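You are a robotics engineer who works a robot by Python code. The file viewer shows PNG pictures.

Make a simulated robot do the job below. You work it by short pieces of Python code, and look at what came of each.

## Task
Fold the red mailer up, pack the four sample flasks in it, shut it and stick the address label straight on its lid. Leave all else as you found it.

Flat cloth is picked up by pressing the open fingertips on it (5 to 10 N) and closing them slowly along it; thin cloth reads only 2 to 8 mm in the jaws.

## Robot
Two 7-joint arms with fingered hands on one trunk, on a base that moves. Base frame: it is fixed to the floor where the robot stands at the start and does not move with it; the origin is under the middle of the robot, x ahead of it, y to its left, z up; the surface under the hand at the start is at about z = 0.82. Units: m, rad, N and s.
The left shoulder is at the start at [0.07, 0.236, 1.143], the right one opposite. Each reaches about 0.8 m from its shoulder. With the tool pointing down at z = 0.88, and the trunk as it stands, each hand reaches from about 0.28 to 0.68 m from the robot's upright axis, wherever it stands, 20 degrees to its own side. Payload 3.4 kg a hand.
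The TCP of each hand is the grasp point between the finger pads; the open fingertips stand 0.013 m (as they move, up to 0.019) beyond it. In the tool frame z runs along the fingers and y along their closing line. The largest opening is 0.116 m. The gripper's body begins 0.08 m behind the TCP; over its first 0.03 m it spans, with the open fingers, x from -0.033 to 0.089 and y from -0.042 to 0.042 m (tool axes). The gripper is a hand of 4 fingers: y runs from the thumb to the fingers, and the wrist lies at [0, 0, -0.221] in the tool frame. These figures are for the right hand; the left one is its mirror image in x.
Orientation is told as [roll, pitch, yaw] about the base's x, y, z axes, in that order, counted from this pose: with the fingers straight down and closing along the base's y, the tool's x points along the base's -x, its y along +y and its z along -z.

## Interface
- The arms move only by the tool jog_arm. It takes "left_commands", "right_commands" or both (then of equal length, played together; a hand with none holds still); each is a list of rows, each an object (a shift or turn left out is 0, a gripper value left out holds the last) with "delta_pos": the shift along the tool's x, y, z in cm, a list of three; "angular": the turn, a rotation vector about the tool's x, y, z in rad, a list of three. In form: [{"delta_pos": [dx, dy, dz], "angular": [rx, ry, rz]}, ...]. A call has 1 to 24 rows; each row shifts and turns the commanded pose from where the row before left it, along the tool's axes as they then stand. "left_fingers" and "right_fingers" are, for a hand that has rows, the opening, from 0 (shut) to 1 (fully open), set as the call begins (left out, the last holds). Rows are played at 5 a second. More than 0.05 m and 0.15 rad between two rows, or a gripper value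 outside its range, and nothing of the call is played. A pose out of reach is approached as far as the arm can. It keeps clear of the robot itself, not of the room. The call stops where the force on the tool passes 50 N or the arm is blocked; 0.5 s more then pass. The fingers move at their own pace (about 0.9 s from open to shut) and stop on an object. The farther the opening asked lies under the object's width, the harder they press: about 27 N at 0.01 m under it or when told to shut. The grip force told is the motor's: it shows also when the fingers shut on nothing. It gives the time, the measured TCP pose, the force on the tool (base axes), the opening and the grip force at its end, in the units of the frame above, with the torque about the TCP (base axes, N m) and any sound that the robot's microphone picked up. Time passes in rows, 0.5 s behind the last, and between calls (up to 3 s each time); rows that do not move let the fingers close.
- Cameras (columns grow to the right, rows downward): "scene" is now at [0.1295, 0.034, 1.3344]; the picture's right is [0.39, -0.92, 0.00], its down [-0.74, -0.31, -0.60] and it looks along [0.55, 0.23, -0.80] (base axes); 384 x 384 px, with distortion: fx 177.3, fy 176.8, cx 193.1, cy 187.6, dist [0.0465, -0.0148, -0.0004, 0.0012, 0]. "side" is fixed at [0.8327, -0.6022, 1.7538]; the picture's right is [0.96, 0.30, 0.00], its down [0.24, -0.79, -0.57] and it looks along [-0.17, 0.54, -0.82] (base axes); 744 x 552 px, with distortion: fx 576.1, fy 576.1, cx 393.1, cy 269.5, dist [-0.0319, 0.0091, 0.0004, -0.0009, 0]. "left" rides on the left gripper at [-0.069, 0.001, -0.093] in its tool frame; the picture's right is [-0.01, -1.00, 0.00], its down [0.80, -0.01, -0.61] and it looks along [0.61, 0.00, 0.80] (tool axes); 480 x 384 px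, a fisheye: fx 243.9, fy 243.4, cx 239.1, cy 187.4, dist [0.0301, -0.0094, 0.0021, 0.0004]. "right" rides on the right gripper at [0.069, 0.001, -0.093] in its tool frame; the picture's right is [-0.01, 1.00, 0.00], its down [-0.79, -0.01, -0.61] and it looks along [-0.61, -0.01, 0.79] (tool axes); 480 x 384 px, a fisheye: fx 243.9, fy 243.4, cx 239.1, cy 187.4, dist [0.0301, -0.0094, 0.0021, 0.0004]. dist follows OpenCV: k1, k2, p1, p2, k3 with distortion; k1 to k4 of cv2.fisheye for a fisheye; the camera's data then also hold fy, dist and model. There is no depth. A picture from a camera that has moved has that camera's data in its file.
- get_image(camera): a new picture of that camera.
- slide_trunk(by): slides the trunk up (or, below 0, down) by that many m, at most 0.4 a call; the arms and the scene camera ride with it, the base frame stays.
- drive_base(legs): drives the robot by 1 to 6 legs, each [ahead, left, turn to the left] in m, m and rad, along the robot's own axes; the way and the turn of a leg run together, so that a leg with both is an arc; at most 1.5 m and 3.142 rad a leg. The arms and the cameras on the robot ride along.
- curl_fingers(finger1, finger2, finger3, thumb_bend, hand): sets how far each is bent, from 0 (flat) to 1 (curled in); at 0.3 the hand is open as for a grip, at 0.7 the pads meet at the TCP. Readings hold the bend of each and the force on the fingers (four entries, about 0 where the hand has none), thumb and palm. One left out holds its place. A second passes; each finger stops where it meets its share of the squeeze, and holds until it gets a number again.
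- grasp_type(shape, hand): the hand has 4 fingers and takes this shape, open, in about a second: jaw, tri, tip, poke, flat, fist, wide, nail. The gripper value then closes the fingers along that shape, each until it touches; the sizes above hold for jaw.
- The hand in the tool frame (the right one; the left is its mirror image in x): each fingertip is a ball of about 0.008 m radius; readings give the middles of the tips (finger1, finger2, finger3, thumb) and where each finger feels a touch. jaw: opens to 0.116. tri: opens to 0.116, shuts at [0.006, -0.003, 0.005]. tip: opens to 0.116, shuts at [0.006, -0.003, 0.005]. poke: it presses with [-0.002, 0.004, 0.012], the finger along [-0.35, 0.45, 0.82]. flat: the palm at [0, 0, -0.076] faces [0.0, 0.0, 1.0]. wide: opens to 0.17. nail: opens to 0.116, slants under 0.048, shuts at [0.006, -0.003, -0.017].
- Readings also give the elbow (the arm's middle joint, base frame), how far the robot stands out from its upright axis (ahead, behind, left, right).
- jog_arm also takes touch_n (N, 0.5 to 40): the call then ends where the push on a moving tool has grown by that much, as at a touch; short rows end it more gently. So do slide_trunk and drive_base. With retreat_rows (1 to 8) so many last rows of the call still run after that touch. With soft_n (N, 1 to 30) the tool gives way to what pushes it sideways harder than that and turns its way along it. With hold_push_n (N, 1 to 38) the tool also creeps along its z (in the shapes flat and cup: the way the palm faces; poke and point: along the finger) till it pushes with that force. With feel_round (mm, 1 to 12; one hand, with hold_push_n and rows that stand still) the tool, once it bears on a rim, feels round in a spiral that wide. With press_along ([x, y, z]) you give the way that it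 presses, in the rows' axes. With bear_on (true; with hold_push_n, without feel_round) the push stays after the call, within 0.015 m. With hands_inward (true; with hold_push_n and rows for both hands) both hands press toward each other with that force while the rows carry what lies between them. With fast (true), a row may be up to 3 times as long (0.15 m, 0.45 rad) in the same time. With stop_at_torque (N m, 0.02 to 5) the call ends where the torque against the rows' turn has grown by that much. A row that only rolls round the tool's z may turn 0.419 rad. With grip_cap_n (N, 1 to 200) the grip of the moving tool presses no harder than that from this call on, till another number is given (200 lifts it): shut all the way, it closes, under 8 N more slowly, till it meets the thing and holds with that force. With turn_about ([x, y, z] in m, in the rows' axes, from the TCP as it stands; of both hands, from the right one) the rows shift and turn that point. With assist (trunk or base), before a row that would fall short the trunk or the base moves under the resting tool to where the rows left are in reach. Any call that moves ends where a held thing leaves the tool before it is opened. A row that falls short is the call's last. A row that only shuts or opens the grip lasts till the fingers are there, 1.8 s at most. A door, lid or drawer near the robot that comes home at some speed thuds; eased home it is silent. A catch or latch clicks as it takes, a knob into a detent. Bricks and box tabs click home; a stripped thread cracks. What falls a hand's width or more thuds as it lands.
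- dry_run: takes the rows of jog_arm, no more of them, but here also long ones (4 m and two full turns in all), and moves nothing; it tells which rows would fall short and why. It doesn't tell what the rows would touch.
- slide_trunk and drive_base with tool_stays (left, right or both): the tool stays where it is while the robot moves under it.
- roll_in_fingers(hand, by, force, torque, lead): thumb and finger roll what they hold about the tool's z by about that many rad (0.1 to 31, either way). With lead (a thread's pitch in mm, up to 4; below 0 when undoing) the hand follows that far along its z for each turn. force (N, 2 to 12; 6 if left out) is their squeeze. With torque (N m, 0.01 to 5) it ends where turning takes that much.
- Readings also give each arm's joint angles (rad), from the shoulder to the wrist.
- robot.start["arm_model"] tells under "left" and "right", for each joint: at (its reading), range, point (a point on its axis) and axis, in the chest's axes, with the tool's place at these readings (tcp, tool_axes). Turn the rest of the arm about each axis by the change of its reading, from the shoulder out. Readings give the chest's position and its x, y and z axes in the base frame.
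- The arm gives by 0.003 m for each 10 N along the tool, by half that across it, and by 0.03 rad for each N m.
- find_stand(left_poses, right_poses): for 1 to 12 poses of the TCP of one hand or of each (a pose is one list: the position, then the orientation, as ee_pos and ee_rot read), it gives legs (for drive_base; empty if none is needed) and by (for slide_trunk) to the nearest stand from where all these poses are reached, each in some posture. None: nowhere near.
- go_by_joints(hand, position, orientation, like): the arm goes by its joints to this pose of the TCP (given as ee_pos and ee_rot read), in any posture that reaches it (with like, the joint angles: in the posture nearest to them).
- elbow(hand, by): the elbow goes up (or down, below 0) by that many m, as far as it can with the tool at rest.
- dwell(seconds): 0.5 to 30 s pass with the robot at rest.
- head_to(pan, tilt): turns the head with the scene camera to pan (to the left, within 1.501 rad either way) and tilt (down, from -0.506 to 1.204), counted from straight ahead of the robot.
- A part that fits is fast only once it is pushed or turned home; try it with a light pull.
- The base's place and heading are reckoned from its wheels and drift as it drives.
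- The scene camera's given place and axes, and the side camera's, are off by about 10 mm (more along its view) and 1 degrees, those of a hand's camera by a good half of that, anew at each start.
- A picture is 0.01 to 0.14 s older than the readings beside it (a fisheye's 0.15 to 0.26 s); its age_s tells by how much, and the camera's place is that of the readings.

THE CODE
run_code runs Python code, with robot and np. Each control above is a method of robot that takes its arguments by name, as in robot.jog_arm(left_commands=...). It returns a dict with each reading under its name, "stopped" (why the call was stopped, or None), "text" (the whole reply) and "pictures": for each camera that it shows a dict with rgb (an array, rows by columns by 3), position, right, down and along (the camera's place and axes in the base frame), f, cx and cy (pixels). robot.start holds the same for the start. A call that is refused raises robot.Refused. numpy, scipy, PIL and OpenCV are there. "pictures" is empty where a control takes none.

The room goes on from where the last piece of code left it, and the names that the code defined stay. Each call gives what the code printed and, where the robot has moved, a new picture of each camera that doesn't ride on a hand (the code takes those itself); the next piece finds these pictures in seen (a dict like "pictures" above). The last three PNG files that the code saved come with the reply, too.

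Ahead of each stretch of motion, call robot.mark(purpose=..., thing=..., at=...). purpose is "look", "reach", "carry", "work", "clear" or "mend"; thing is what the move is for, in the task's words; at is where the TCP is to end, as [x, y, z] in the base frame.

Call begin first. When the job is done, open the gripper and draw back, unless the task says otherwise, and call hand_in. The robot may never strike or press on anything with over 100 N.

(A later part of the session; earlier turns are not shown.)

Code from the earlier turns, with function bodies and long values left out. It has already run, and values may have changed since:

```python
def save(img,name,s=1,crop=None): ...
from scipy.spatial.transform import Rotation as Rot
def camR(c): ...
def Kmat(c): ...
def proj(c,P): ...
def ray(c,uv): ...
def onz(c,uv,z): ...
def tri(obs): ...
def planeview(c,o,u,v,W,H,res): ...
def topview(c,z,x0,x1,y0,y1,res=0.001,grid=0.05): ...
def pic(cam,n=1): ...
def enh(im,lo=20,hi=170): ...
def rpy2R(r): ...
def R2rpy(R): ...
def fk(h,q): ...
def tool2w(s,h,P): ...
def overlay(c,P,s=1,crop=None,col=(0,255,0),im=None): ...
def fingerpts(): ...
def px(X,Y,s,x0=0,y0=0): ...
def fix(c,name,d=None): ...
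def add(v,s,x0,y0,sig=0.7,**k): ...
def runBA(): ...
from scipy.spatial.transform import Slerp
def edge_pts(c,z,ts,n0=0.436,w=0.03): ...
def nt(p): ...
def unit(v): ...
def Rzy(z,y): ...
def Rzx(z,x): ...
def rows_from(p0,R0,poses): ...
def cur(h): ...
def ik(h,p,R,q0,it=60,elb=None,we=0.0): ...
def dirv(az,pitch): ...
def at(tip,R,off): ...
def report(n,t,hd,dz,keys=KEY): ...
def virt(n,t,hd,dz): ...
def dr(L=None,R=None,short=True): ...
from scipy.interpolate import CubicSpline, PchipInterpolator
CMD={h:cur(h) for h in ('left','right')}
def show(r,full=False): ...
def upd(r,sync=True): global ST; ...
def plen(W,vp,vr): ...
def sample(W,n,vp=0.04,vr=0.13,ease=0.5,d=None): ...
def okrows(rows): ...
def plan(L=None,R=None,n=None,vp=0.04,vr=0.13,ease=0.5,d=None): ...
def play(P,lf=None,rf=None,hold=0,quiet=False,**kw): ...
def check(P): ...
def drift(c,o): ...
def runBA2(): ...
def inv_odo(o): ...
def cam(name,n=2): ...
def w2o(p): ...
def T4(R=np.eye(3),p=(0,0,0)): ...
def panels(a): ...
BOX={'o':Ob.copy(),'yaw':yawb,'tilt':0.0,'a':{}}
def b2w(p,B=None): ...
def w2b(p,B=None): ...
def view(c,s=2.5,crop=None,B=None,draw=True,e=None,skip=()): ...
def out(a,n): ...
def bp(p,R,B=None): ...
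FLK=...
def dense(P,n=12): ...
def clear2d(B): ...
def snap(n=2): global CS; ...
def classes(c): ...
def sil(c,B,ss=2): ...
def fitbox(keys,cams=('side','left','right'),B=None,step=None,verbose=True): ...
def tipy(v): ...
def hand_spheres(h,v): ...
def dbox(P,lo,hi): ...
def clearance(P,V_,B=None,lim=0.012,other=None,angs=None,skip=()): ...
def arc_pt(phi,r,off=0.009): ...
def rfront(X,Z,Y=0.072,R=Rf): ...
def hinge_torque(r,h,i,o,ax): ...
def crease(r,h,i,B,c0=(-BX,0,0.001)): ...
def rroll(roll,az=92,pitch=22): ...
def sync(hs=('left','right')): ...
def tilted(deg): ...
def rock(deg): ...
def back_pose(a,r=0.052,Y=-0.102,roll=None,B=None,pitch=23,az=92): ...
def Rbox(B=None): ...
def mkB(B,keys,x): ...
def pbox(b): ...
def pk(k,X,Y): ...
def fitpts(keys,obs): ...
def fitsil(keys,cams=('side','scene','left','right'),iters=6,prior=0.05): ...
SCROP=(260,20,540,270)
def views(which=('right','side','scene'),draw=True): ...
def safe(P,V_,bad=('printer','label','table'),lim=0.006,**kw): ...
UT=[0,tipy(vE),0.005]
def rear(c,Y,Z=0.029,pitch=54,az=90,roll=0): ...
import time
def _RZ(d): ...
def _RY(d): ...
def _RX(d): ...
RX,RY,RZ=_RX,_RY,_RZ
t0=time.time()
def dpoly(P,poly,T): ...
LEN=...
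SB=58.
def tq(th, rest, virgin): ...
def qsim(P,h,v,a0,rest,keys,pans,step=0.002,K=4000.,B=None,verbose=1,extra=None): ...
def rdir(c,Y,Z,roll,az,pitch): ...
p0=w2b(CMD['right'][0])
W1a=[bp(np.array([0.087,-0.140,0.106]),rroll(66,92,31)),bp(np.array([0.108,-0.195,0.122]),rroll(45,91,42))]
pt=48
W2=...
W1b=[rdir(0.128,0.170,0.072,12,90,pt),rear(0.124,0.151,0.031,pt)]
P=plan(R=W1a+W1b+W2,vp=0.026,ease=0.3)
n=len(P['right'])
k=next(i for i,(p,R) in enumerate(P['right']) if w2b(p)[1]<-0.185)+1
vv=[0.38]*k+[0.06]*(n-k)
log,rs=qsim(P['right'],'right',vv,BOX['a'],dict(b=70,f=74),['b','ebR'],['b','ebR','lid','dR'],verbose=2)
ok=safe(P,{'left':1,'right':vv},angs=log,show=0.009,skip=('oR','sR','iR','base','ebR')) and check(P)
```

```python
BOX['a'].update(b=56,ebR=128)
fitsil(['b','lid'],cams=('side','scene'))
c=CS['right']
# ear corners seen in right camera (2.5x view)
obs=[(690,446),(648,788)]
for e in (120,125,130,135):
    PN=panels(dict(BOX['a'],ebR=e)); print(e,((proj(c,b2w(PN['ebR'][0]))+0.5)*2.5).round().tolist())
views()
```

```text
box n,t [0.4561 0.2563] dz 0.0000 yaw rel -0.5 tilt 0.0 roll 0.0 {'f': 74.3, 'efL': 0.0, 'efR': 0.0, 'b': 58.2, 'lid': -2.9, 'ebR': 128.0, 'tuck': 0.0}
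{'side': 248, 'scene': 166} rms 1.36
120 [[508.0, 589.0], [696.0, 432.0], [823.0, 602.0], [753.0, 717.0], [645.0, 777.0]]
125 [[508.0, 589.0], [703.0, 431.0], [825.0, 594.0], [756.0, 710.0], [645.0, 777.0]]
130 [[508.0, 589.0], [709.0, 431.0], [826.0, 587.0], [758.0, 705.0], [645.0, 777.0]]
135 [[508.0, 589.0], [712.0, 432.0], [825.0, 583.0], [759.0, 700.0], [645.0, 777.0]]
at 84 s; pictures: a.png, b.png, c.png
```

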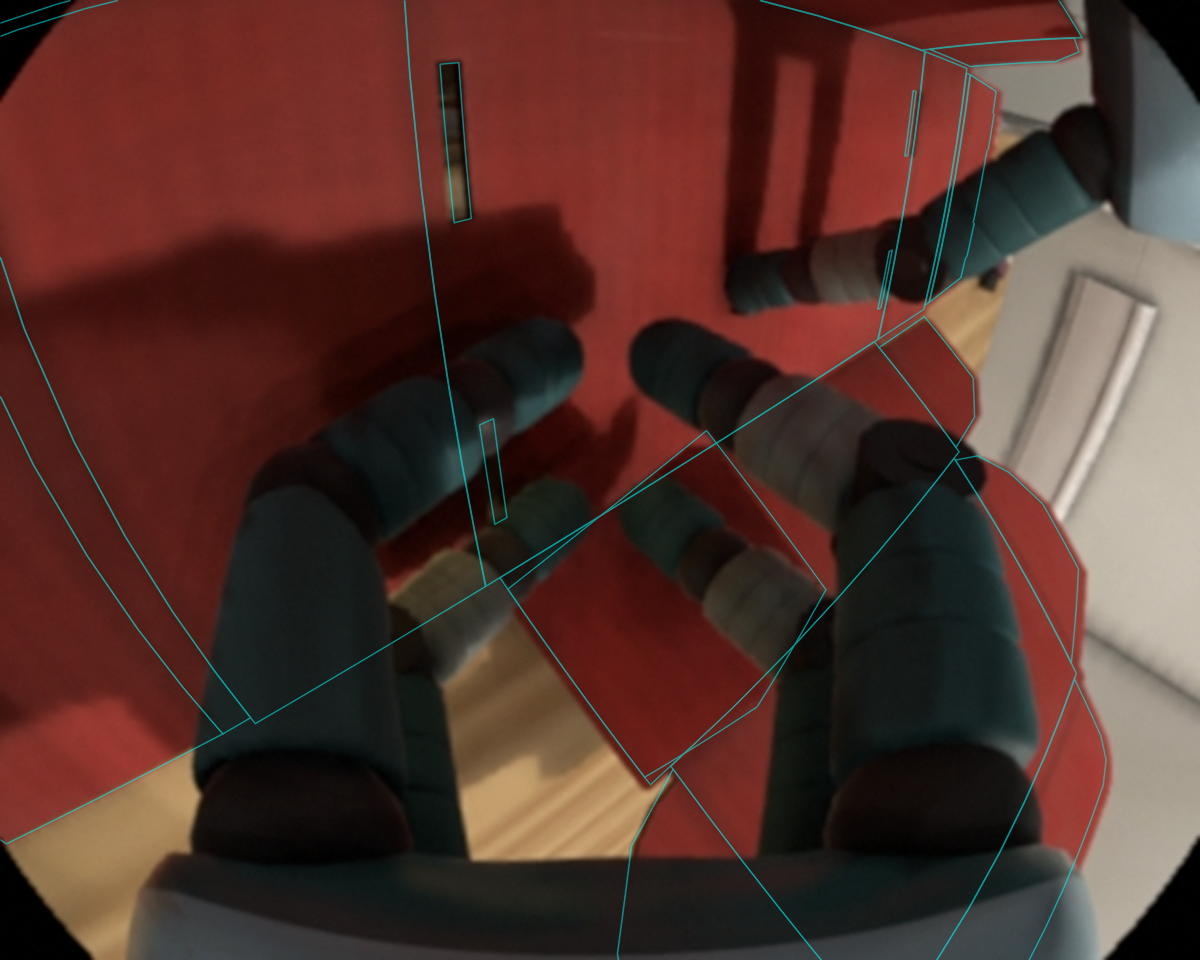

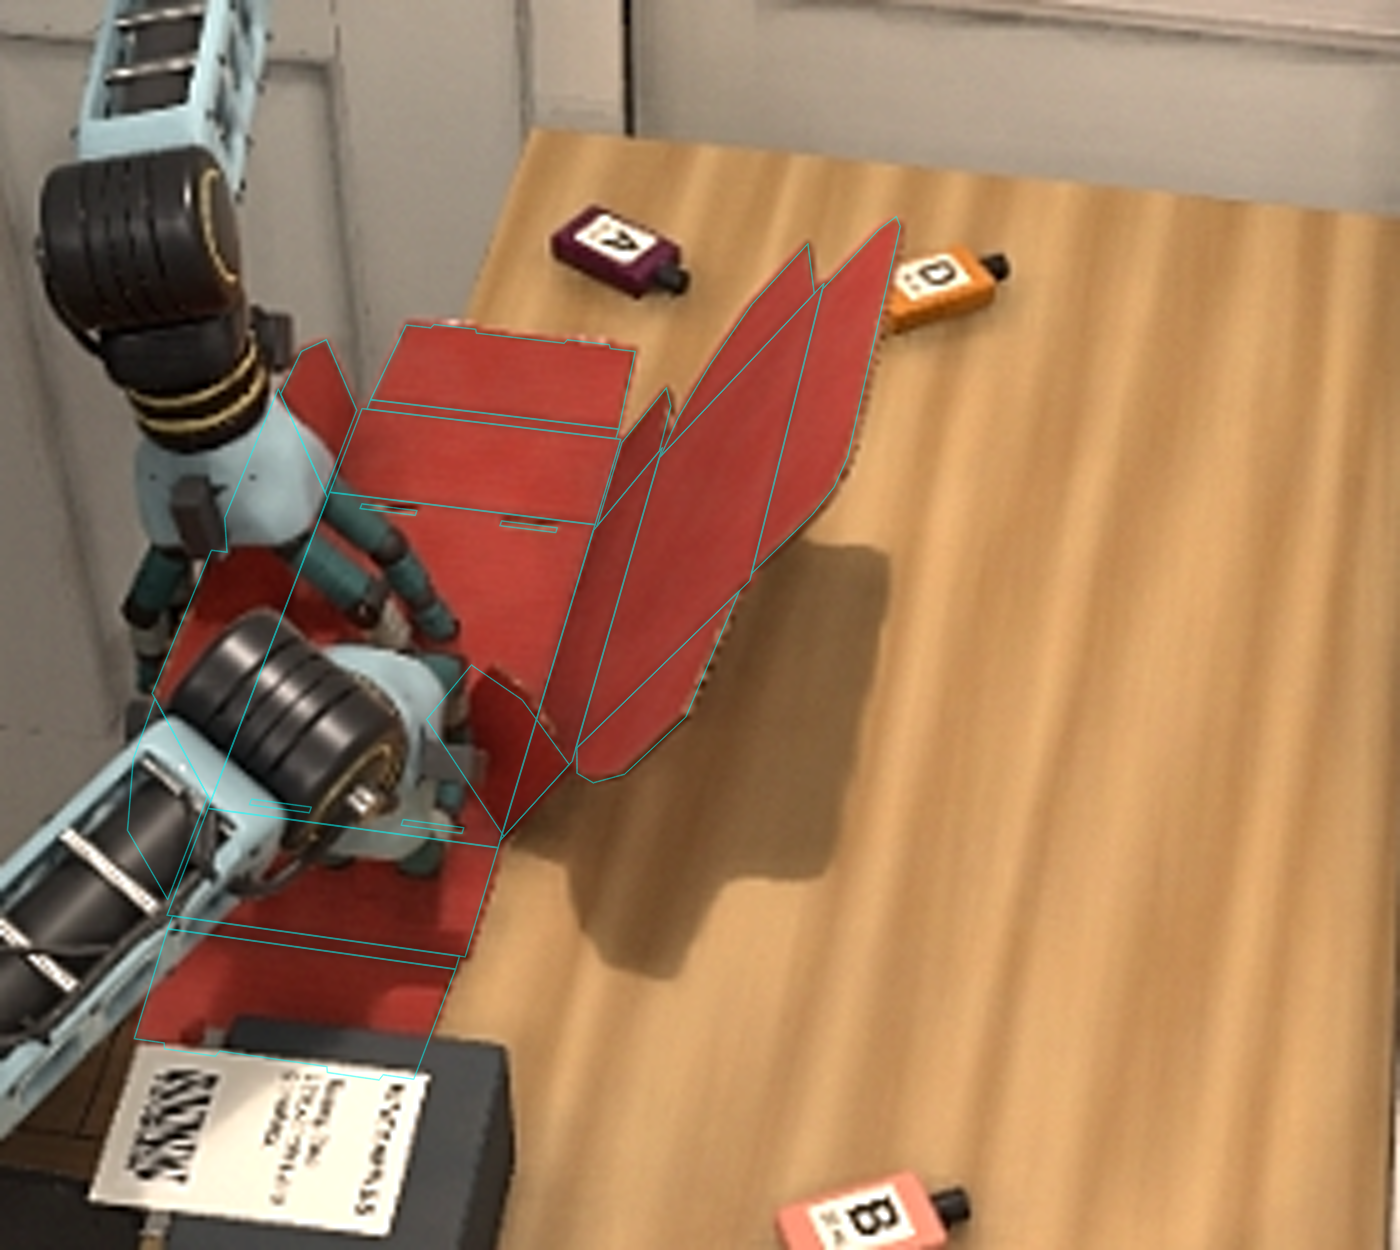

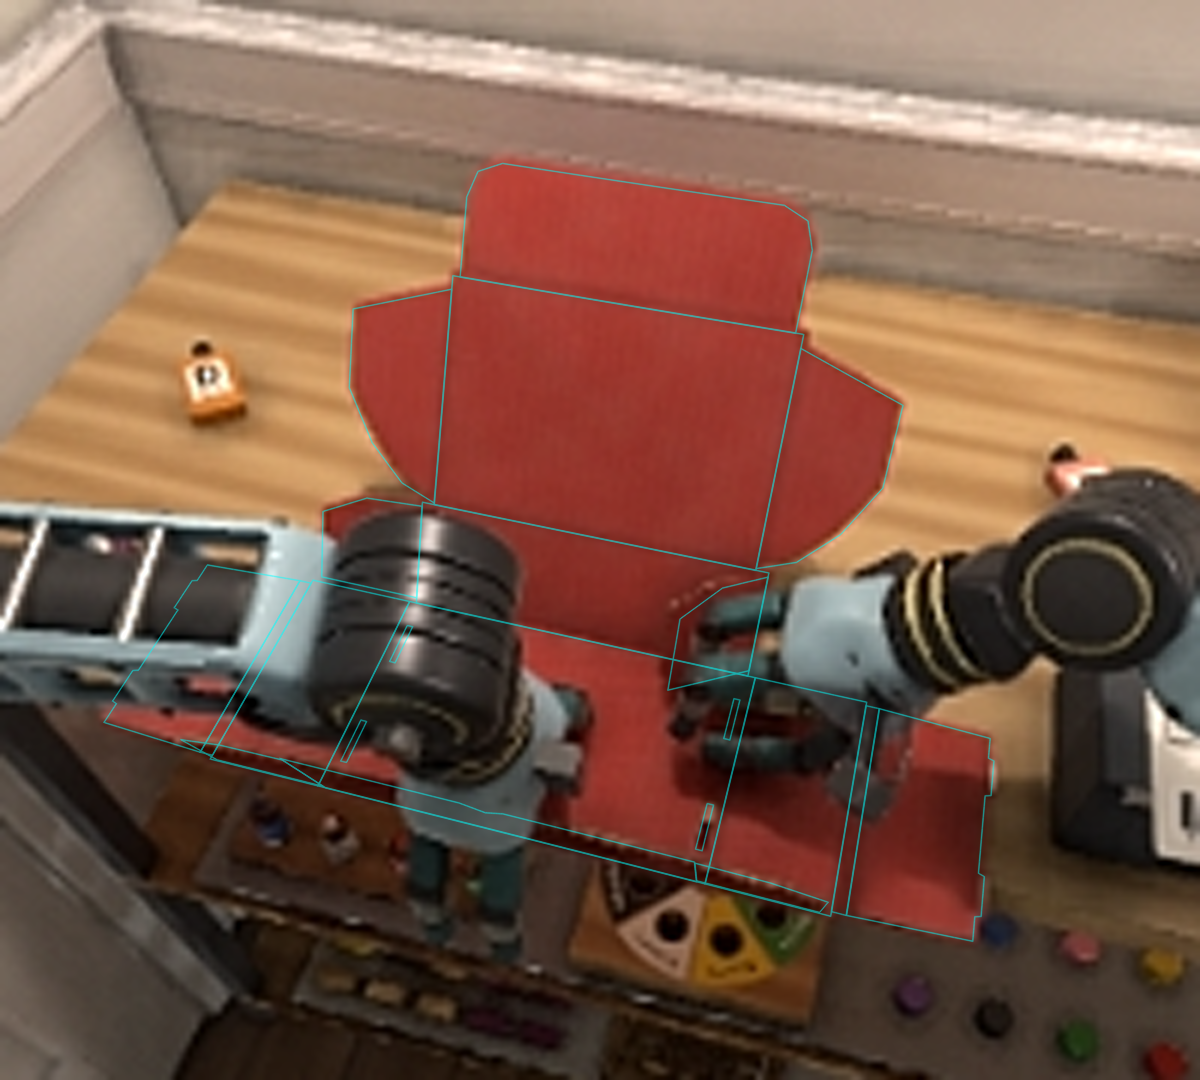

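```python
BOX['a'].update(ebR=133)
pl,Rl=CMD['left']; print('left cmd',w2b(pl).round(4),'cur',w2b(cur('left')[0]).round(4))
for dx in (0.022,0.026,0.030):
    Pl=[(pl+Rbox()@np.array([dx*u,0.045*u,0]),Rl) for u in np.linspace(0,1,4)]
    qsim(Pl,'left',1,BOX['a'],dict(f=74),['f'],['f'],verbose=3)
W3=[rear(0.012,0.112,0.031,pt),rear(-0.022,0.150,0.034,pt),rear(-0.058,0.180,0.042,pt),rear(-0.100,0.176,0.036,pt),rear(-0.110,0.149,0.030,pt)]
W4=[rear(-0.080,0.146,0.030,pt),rear(-0.050,0.137,0.030,pt),rear(-0.026,0.120,0.030,pt),rear(-0.019,0.099,0.030,pt),rear(-0.020,0.082,0.030,pt)]
P=plan(R=W3+W4,vp=0.026,ease=0.3); n=len(P['right']); check(P)
for i,(p,R) in enumerate(P['right']): print(i,(w2b(p)+Rbox().T@R@UT).round(3),end='; ')
print()
log,rs=qsim([CMD['right']]+P['right'],'right',0.06,dict(BOX['a'],f=90),dict(b=68,f=80,ebR=75),['b','ebR','f','efR'],['b','ebR','f','efR'],extra=lambda PN:np.array([min(0,PN['f'][0][2,0]+0.066)]))
safe(P,{'left':1,'right':0.06},angs=log[1:],show=0.009,skip=('oR','sR','iR','base'))
```

```text
left cmd [-0.0564 -0.0007  0.0019] cur [-0.0555  0.0005 -0.0006]
0 {'f': 74} {}
3 {'f': 90} {'f:f+cprox': 1.0}
rest {'f': 74}
0 {'f': 74} {}
3 {'f': 94} {'f:f+cprox': 1.1}
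rest {'f': 74}
0 {'f': 74} {}
3 {'f': 97} {'f:f+cprox': 1.2, 'f:f+oprox': 0.1}
rest {'f': 74}
13 rows: every row is in reach
0 [ 0.017 -0.1    0.031]; 1 [ 0.008 -0.119  0.031]; 2 [-0.009 -0.138  0.033]; 3 [-0.029 -0.158  0.035]; 4 [-0.051 -0.178  0.041]; 5 [-0.079 -0.178  0.04 ]; 6 [-0.104 -0.172  0.034]; 7 [-0.107 -0.147  0.03 ]; 8 [-0.075 -0.145  0.03 ]; 9 [-0.049 -0.137  0.03 ]; 10 [-0.028 -0.122  0.03 ]; 11 [-0.019 -0.102  0.03 ]; 12 [-0.02  -0.082  0.03 ]; 
0 {'b': 63, 'ebR': 135, 'f': 90, 'efR': 0} {'ebR:f+otip': 1.4}
1 {'b': 67, 'ebR': 109, 'f': 90, 'efR': 0} {'ebR:f+otip': 0.7}
2 {'b': 69, 'ebR': 86, 'f': 90, 'efR': 0} {'ebR:f+omid': 0.2}
3 {'b': 68, 'ebR': 78, 'f': 90, 'efR': 0} {}
4 {'b': 68, 'ebR': 77, 'f': 90, 'efR': 0} {}
5 {'b': 68, 'ebR': 77, 'f': 90, 'efR': 0} {}
6 {'b': 68, 'ebR': 77, 'f': 90, 'efR': 0} {}
7 {'b': 68, 'ebR': 77, 'f': 90, 'efR': 0} {}
8 {'b': 68, 'ebR': 77, 'f': 90, 'efR': 0} {}
9 {'b': 68, 'ebR': 77, 'f': 97, 'efR': 21} {'efR:f+omid': 0.1, 'efR:f+otip': 1.7}
10 {'b': 68, 'ebR': 77, 'f': 90, 'efR': 60} {'efR:f+omid': 1.2}
11 {'b': 68, 'ebR': 77, 'f': 90, 'efR': 82} {'efR:f+omid': 0.9}
12 {'b': 68, 'ebR': 77, 'f': 90, 'efR': 117} {'efR:f+cmid': 2.0}
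13 {'b': 68, 'ebR': 77, 'f': 89, 'efR': 145} {'efR:f+cmid': 4.1}
rest {'b': 68, 'f': 80, 'ebR': 77, 'efR': 87}
{'r table:f-cmid': (0.0074, 0), 'r table:f-ctip': (0.0071, 0), 'r table:f-omid': (0.0069, 9), 'r table:f-otip': (0.0066, 10), 'r ebR:f+omid': (-0.0001, 1), 'r ebR:f+otip': (-0.0002, 0), 'hands': (0.0362, 12, 'lug', 'f+cmid'), 'r efR:f+cmid': (-0.0008, 12), 'r efR:f+ctip': (0.0009, 12), 'r efR:f+omid': (-0.0002, 10), 'r efR:f+otip': (-0.0004, 8), 'r efR:f-omid': (0.0074, 8), 'r efR:f-otip': (0.004, 8), 'r ebR:f-otip': (0.0076, 11), 'r ebR:f-omid': (0.0055, 12)}
at 84 s; pictures: scene, side
```

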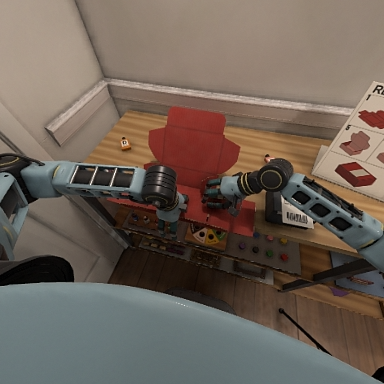

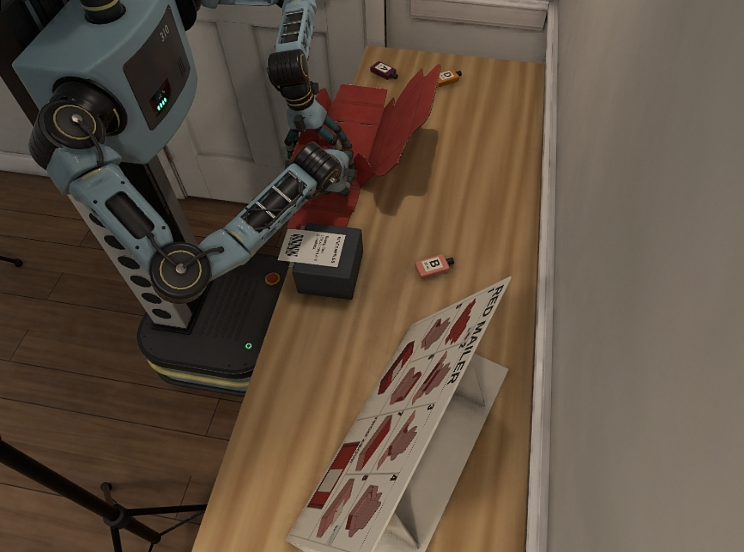

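```python
sync(('left',)); pl,Rl=CMD['left']
tg=pl+Rbox()@np.array([0.024,0.045,0])
P=plan(L=[(tg,Rl)],n=5,ease=0.6)
if check(P):
    robot.mark(purpose='work',thing='front wall of the red mailer, held upright',at=list(map(float,tg)))
    r=play(P,hold_push_n=17,bear_on=True)
    snap(); BOX['a']['f']=92; fitsil(['x','y','yaw','f','b']); views(('left','side','scene'))
```

```text
5 rows: every row is in reach
t: 85.2
left_ee_pos: [0.3842, 0.3468, 0.8214]
left_ee_rot: [-0.173, 0.001, 1.653]
left_wrist_force: [-1.6, -5.6, 15.6]
left_still pressing with: 17
left_finger_gap: 0.1154
left_grasp_force: 0.0
left_finger forces: [0.0, 0.0, 6.1, 0.2, 9.5, 0.0]
left_touch: [-, -, [0.0187, -0.0654, 0.0107], [-0.018, -0.0641, 0.0118]]
left_joint angles: [1.044, 1.035, -1.407, 2.293, -2.122, 1.461, 1.216]
left_elbow: [0.1927, 0.608, 1.0658]
right_ee_pos: [0.4535, 0.221, 0.847]
right_ee_rot: [0.737, -0.001, 0.116]
right_wrist_force: [0.6, 0.5, -0.3]
right_finger_gap: 0.0075
right_grasp_force: 0.0
right_finger forces: [0.0, 0.1, 0.1, 0.1, 0.1, 0.0]
right_joint angles: [0.866, 0.574, -1.162, 1.812, 1.375, -1.037, -0.565]
right_elbow: [0.3408, -0.2024, 0.9942]
left joints allow a turn about the tool's z of: [4.363, -2.269]
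left off plan mm [-2.4 -4.2  6.4] deg 1.4
box n,t [0.479  0.2953] dz 0.0000 yaw rel -0.1 tilt 0.0 roll 0.0 {'f': 73.1, 'efL': 0.0, 'efR': 0.0, 'b': 57.8, 'lid': -2.9, 'ebR': 133.0, 'tuck': 0.0}
{'side': 304, 'scene': 151, 'left': 41, 'right': 257} rms 1.20
at 85 s; pictures: scene, side, a.png, b.png, c.png
```

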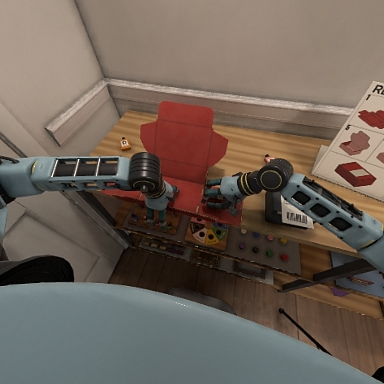

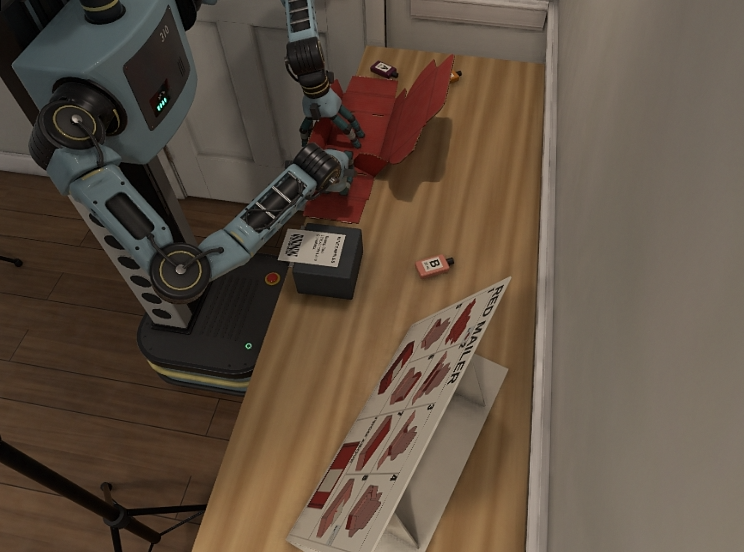

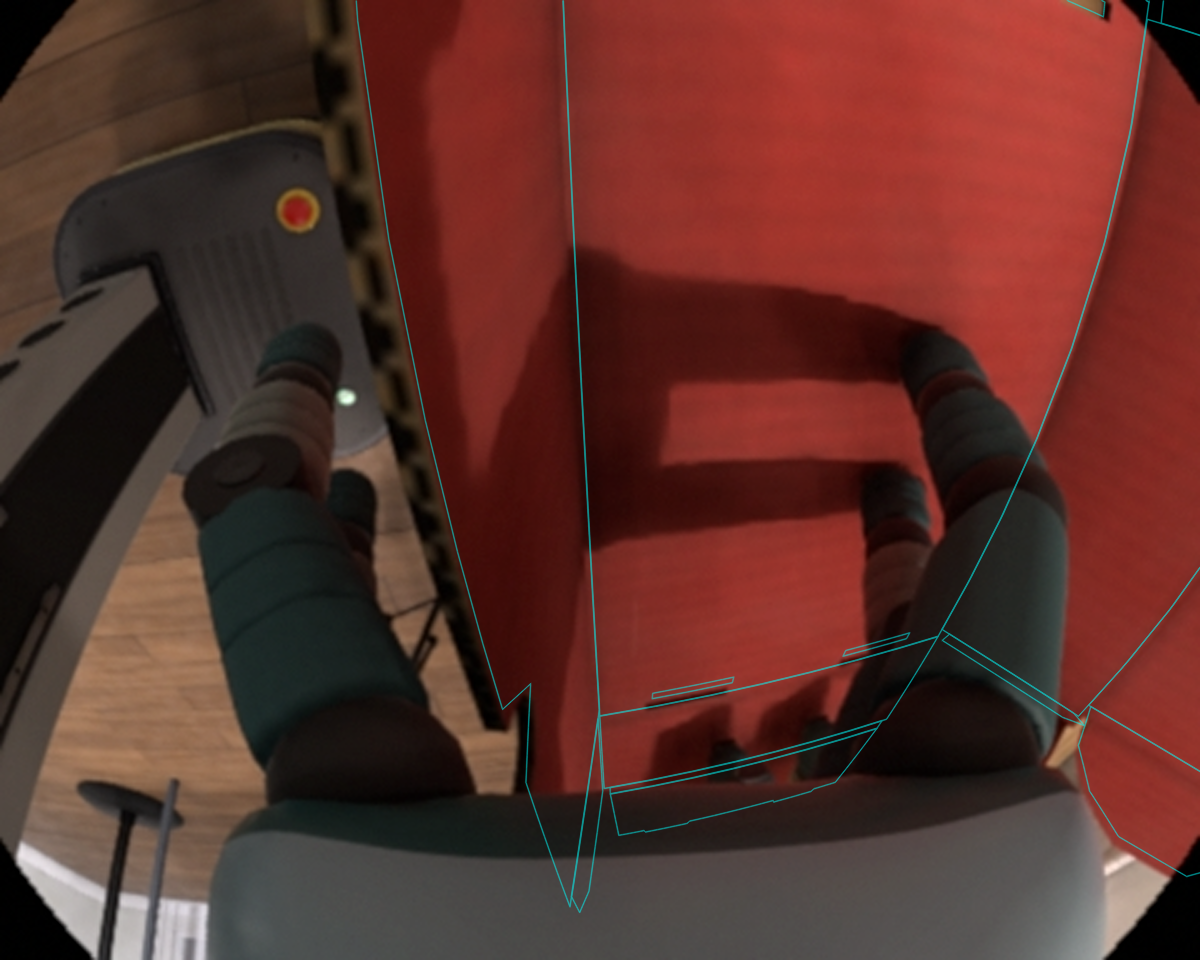

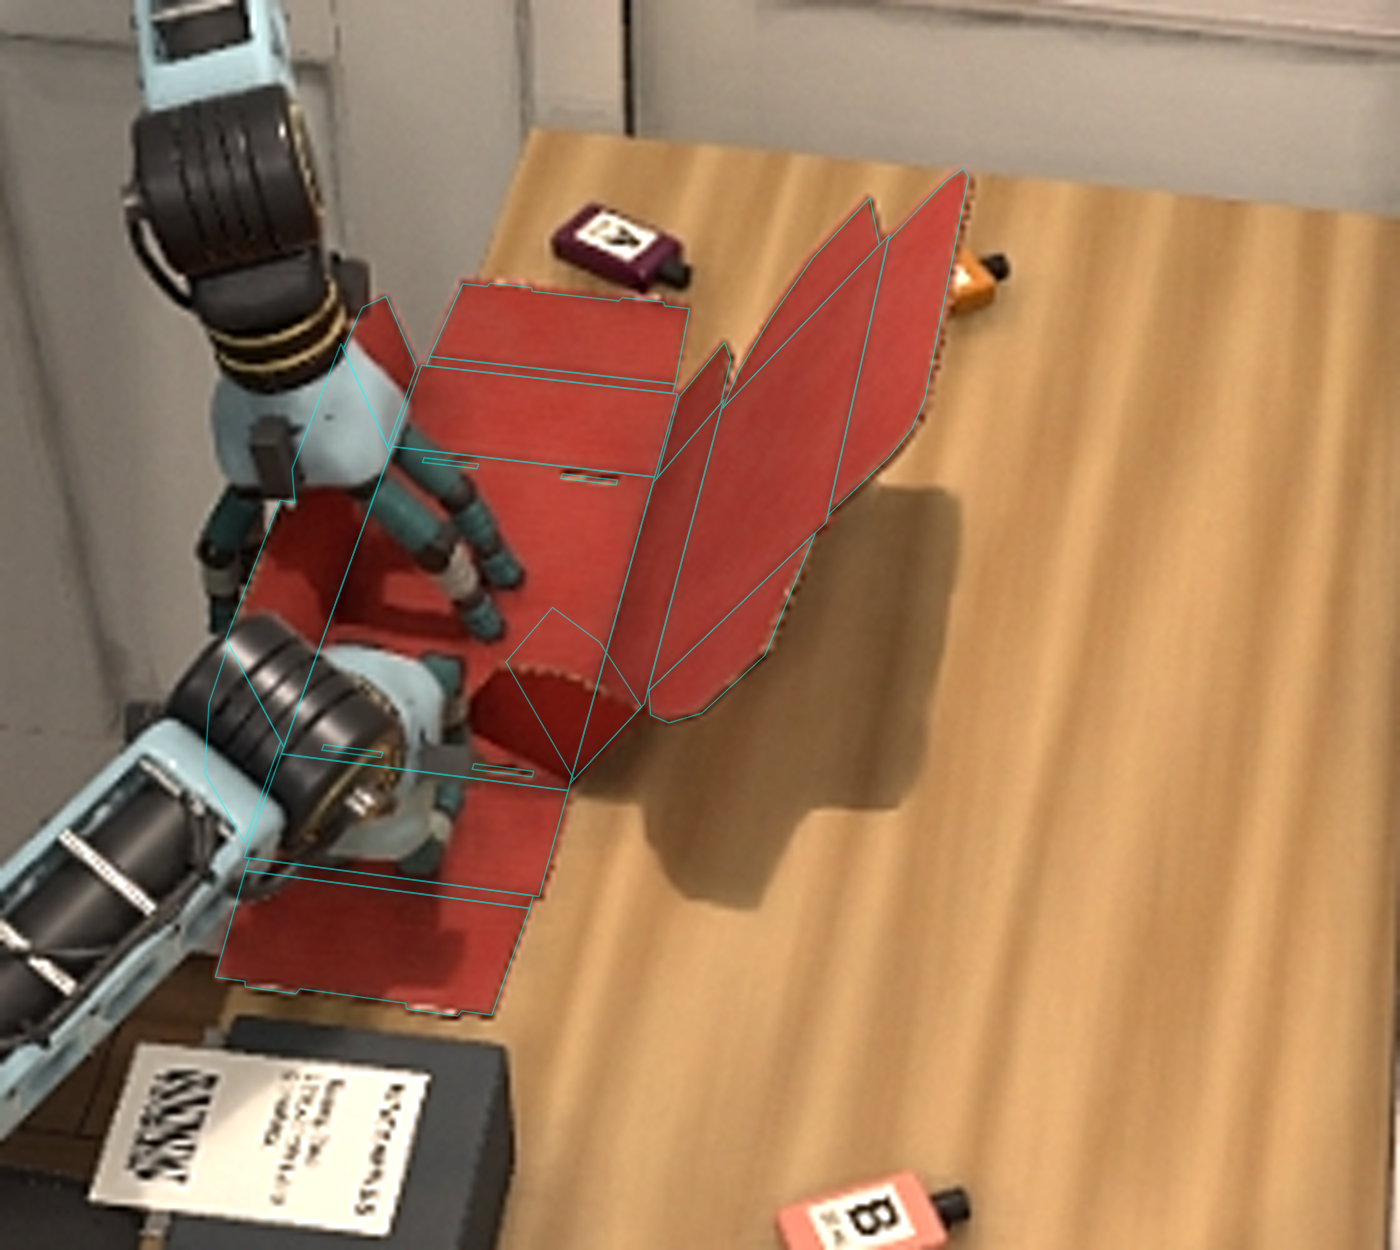

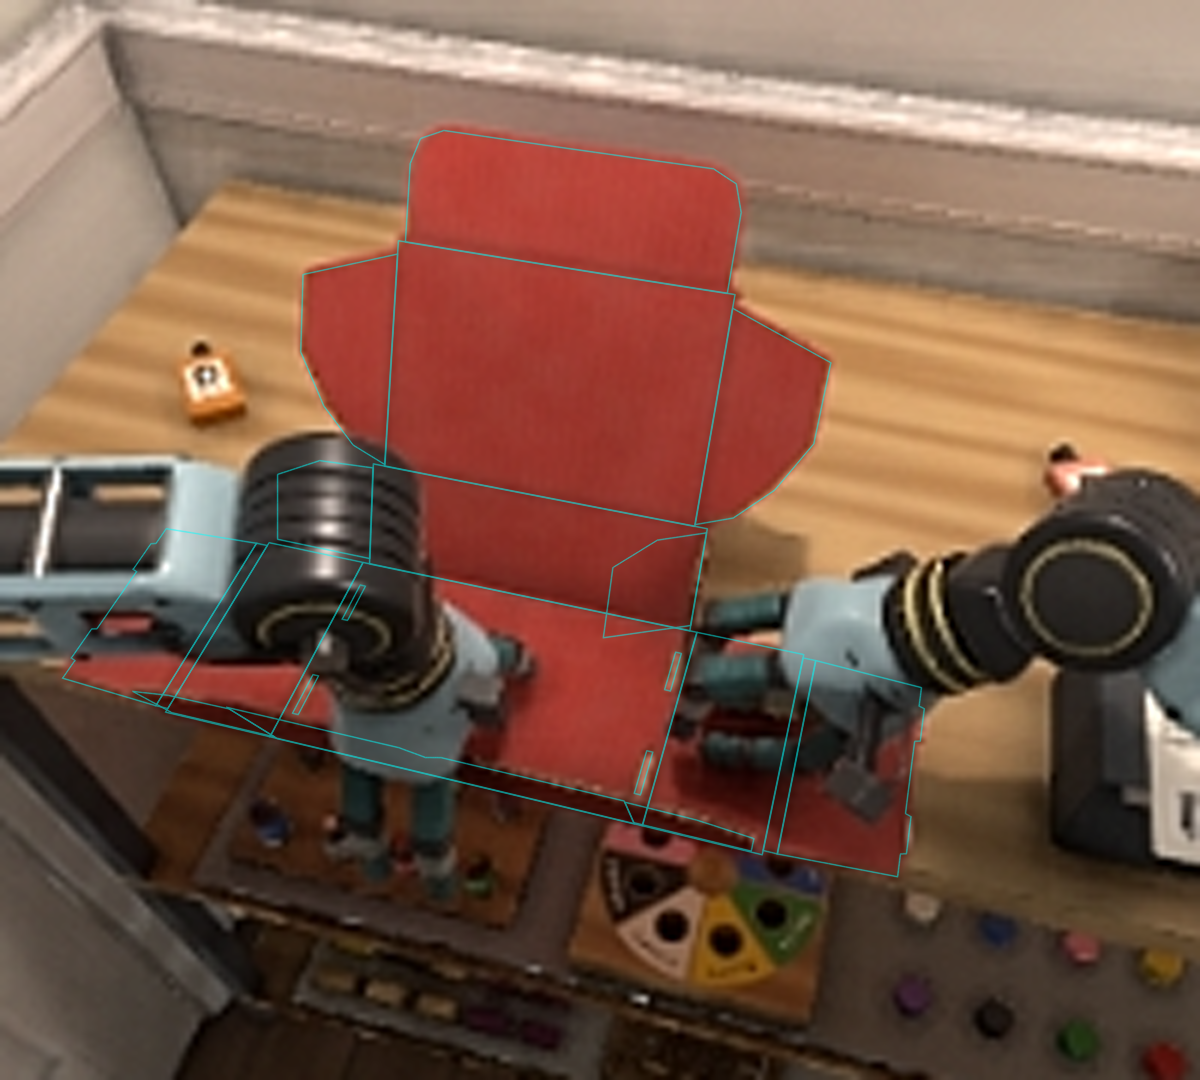

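```python
c=CS['side']
for e in (75,85,95,105):
    PN=panels(dict(BOX['a'],ebR=e)); print(e,((proj(c,b2w(PN['ebR'][0]))-SCROP[:2]+0.5)*5).round().tolist())
print({k:(np.round(v,3) if isinstance(v,np.ndarray) else v) for k,v in FLK.items()})
print('UT now',(w2b(cur('right')[0])+Rbox().T@cur('right')[1]@UT).round(4))
BOX['a']['ebR']=88
out(view(CS['right'],e=(0,200)),'a.png')
```

```text
75 [[574.0, 779.0], [449.0, 738.0], [495.0, 684.0], [569.0, 685.0], [641.0, 707.0]]
85 [[574.0, 779.0], [450.0, 719.0], [497.0, 664.0], [569.0, 674.0], [641.0, 707.0]]
95 [[574.0, 779.0], [456.0, 702.0], [502.0, 647.0], [572.0, 665.0], [641.0, 707.0]]
105 [[574.0, 779.0], [465.0, 687.0], [511.0, 632.0], [577.0, 656.0], [641.0, 707.0]]
{'A': array([[0.392, 0.611, 0.84 ],
       [0.405, 0.644, 0.84 ],
       [0.458, 0.622, 0.84 ],
       [0.468, 0.602, 0.84 ],
       [0.466, 0.59 , 0.84 ],
       [0.446, 0.592, 0.84 ]]), 'D': array([[0.556, 0.622, 0.84 ],
       [0.597, 0.667, 0.84 ],
       [0.621, 0.641, 0.84 ],
       [0.58 , 0.599, 0.84 ]]), 'B': array([[0.673, 0.044, 0.84 ],
       [0.72 , 0.076, 0.84 ],
       [0.74 , 0.052, 0.84 ],
       [0.693, 0.018, 0.84 ]]), 'P': array([[ 0.456,  0.034,  0.894],
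       [ 0.562,  0.049,  0.893],
       [ 0.579, -0.066,  0.894],
       [ 0.474, -0.082,  0.893]])}
UT now [-0.0018 -0.1187  0.0297]
at 85 s; pictures: a.png
```

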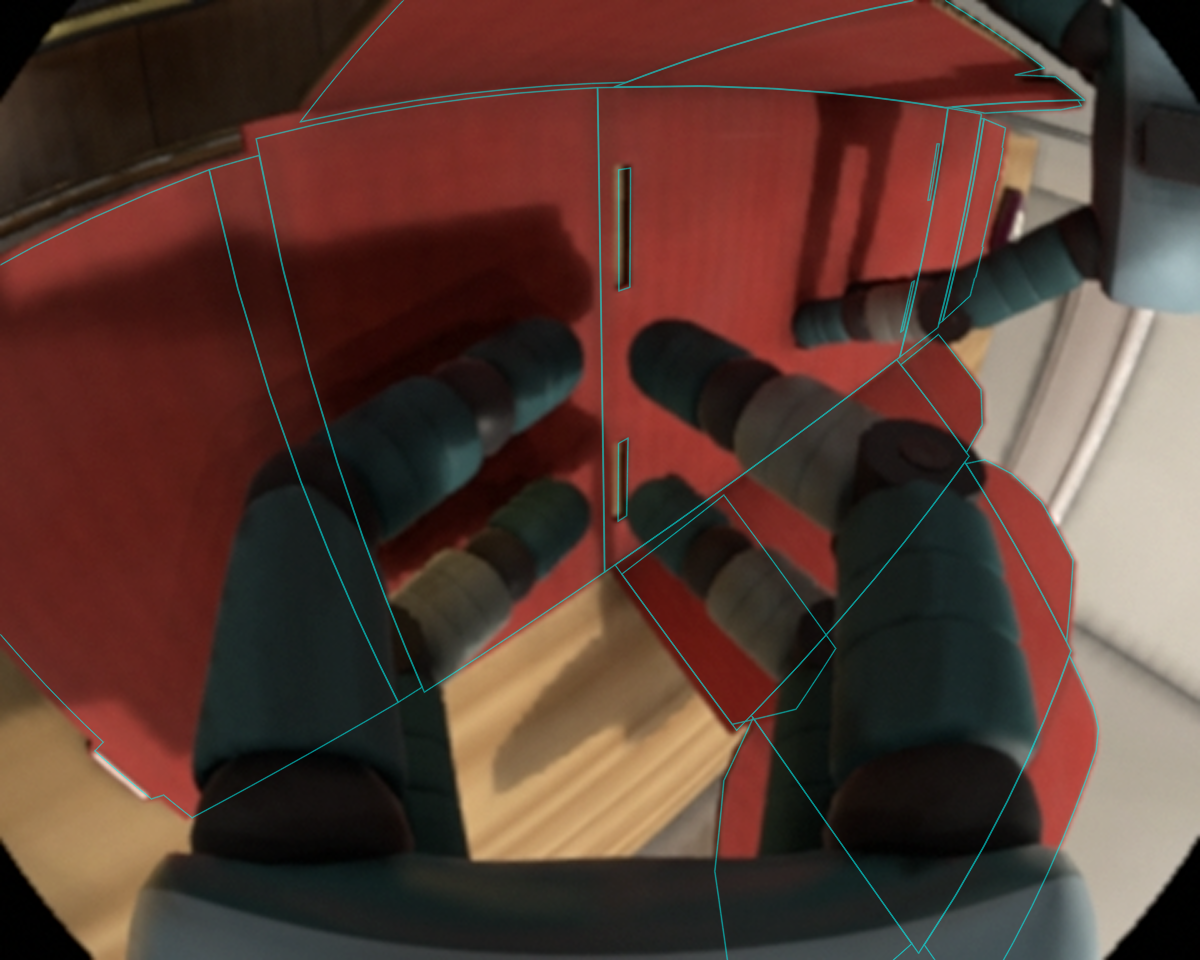

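```python
sync(('right',)); BOX['a']['ebR']=86
W3=[rear(-0.026,0.150,0.034,pt),rear(-0.062,0.180,0.042,pt),rear(-0.108,0.177,0.036,pt),rear(-0.119,0.150,0.030,pt)]
W4=[rear(-0.088,0.147,0.030,pt),rear(-0.054,0.139,0.030,pt),rear(-0.028,0.121,0.030,pt),rear(-0.021,0.100,0.030,pt),rear(-0.023,0.081,0.030,pt)]
P=plan(R=W3+W4,vp=0.026,ease=0.3); n=len(P['right'])
log,rs=qsim([CMD['right']]+P['right'],'right',0.06,BOX['a'],dict(b=58,f=73,ebR=77),['b','ebR','f','efR'],['b','ebR','f','efR'])
ok=safe(P,{'left':1,'right':0.06},angs=log[1:],show=0.009,skip=('oR','sR','iR','base')) and check(P)
if ok and rs.get('efR',0)>70:
    robot.mark(purpose='work',thing='right front ear of the red mailer',at=list(map(float,W4[-1][0])))
    r=play(P)
    snap(); BOX['a'].update(f=log[-1]['f'],efR=log[-1]['efR'],ebR=77); fitsil(['x','y','yaw','f','b']); views()
```

```text
Traceback (most recent call last):
  File "code60", line 4, in <module>
    P=plan(R=W3+W4,vp=0.026,ease=0.3); n=len(P['right'])
  File "code16", line 31, in plan
    P={h:sample(w,n,vp,vr,ease,d) for h,w in W.items()}
         ~~~~~~^^^^^^^^^^^^^^^^^^
  File "code16", line 24, in sample
    Rs=Slerp(s,Rot.from_matrix([w[1] for w in W]))(np.clip(u,0,1)).as_matrix()
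       ~~~~~~~~~~~~~~~~~~~~~~~~~~~~~~~~~~~~~~~~~~~^^^^^^^^^^^^^^^^
ValueError: Interpolation times must be within the range [0.0, 0.9999999999999999], both inclusive.
at 85 s; pictures: none, as the robot has not moved
```

```python
def sample(W,n,vp=0.04,vr=0.13,ease=0.5,d=None):
    d=plen(W,vp,vr) if d is None else np.array(d,float); s=np.r_[0,np.cumsum(d)]/d.sum(); s[-1]=1.0
    u=np.arange(1,n+1)/n; u=np.clip((1-ease)*u+ease*(u*u*(3-2*u)),0,1)
    P=PchipInterpolator(s,np.array([w[0] for w in W]))(u)
    Rs=Slerp(s,Rot.from_matrix([w[1] for w in W]))(u).as_matrix()
    return list(zip(P,Rs))
P=plan(R=W3+W4,vp=0.026,ease=0.3); n=len(P['right'])
log,rs=qsim([CMD['right']]+P['right'],'right',0.06,BOX['a'],dict(b=58,f=73,ebR=77),['b','ebR','f','efR'],['b','ebR','f','efR'])
ok=safe(P,{'left':1,'right':0.06},angs=log[1:],show=0.009,skip=('oR','sR','iR','base')) and check(P)
if ok and rs.get('efR',0)>70:
    robot.mark(purpose='work',thing='right front ear of the red mailer',at=list(map(float,W4[-1][0])))
    r=play(P)
    snap(); BOX['a'].update(f=log[-1]['f'],efR=log[-1]['efR'],ebR=77); fitsil(['x','y','yaw','f','b']); views()
```

```text
0 {'b': 58, 'ebR': 85, 'f': 73, 'efR': 0} {'ebR:f+omid': 0.2}
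1 {'b': 58, 'ebR': 77, 'f': 73, 'efR': 0} {}
2 {'b': 58, 'ebR': 77, 'f': 73, 'efR': 0} {}
3 {'b': 58, 'ebR': 77, 'f': 73, 'efR': 0} {}
4 {'b': 58, 'ebR': 77, 'f': 73, 'efR': 0} {}
5 {'b': 58, 'ebR': 77, 'f': 73, 'efR': 0} {}
6 {'b': 58, 'ebR': 77, 'f': 73, 'efR': 0} {}
7 {'b': 58, 'ebR': 77, 'f': 77, 'efR': 3} {'efR:f+omid': 0.3}
8 {'b': 58, 'ebR': 77, 'f': 95, 'efR': 23} {'efR:f+omid': 1.1, 'efR:f+otip': 1.0}
9 {'b': 58, 'ebR': 77, 'f': 81, 'efR': 65} {'efR:f+omid': 1.0}
10 {'b': 58, 'ebR': 77, 'f': 72, 'efR': 82} {'efR:f+omid': 0.5, 'efR:f+otip': 0.4}
11 {'b': 58, 'ebR': 77, 'f': 70, 'efR': 110} {'efR:f+ctip': 1.6}
12 {'b': 58, 'ebR': 77, 'f': 67, 'efR': 136} {'efR:f+ctip': 1.6}
rest {'b': 58, 'f': 73, 'ebR': 77, 'efR': 78}
{'r table:f-cmid': (0.0069, 9), 'r table:f-ctip': (0.0066, 9), 'r table:f-omid': (0.0069, 8), 'r table:f-otip': (0.0066, 8), 'hands': (0.0353, 11, 'lug', 'f+cmid'), 'r efR:f+cmid': (-0.0, 10), 'r efR:f+ctip': (-0.0004, 11), 'r efR:f+omid': (-0.0002, 8), 'r efR:f+otip': (-0.0003, 7), 'r efR:f-omid': (0.0089, 7), 'r efR:f-otip': (0.0054, 7), 'r efR:f-ctip': (0.007, 11)}
12 rows: every row is in reach
t: 88.3
left_ee_pos: [0.3875, 0.3514, 0.8204]
left_ee_rot: [-0.178, 0.002, 1.668]
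left_wrist_force: [4.3, 3.1, 16.1]
left_still pressing with: 17
left_finger_gap: 0.1144
left_grasp_force: 0.0
left_finger forces: [0.0, 0.0, 8.8, 0.0, 7.8, 0.0]
left_touch: [-, -, [0.0189, -0.0648, 0.0106], [-0.0183, -0.0662, 0.0105]]
left_joint angles: [1.038, 1.04, -1.407, 2.29, -2.135, 1.457, 1.229]
left_elbow: [0.1894, 0.6089, 1.066]
right_ee_pos: [0.4275, 0.2559, 0.8463]
right_ee_rot: [0.733, 0.001, 0.126]
right_wrist_force: [0.9, -1.7, 0.6]
right_finger_gap: 0.0076
right_grasp_force: 0.1
right_finger forces: [1.1, 0.1, 0.0, 0.0, 0.1, 0.0]
right_touch: [[0.0237, 0.0111, 0.0144], -, -, -]
right_joint angles: [0.862, 0.485, -1.203, 1.834, 1.269, -1.035, -0.449]
right_elbow: [0.3445, -0.1791, 0.985]
right joints allow a turn about the tool's z of: [3.84, -2.618]
right off plan mm [-0.5  0.  -1. ] deg 0.4
box n,t [0.4841 0.3022] dz 0.0000 yaw rel -4.6 tilt 0.0 roll 0.0 {'f': 71.8, 'efL': 0.0, 'efR': 136.3, 'b': 57.4, 'lid': -2.9, 'ebR': 77.0, 'tuck': 0.0}
{'side': 271, 'scene': 188, 'left': 20, 'right': 152} rms 1.33
at 88 s; pictures: scene, side, a.png, b.png, c.png
```

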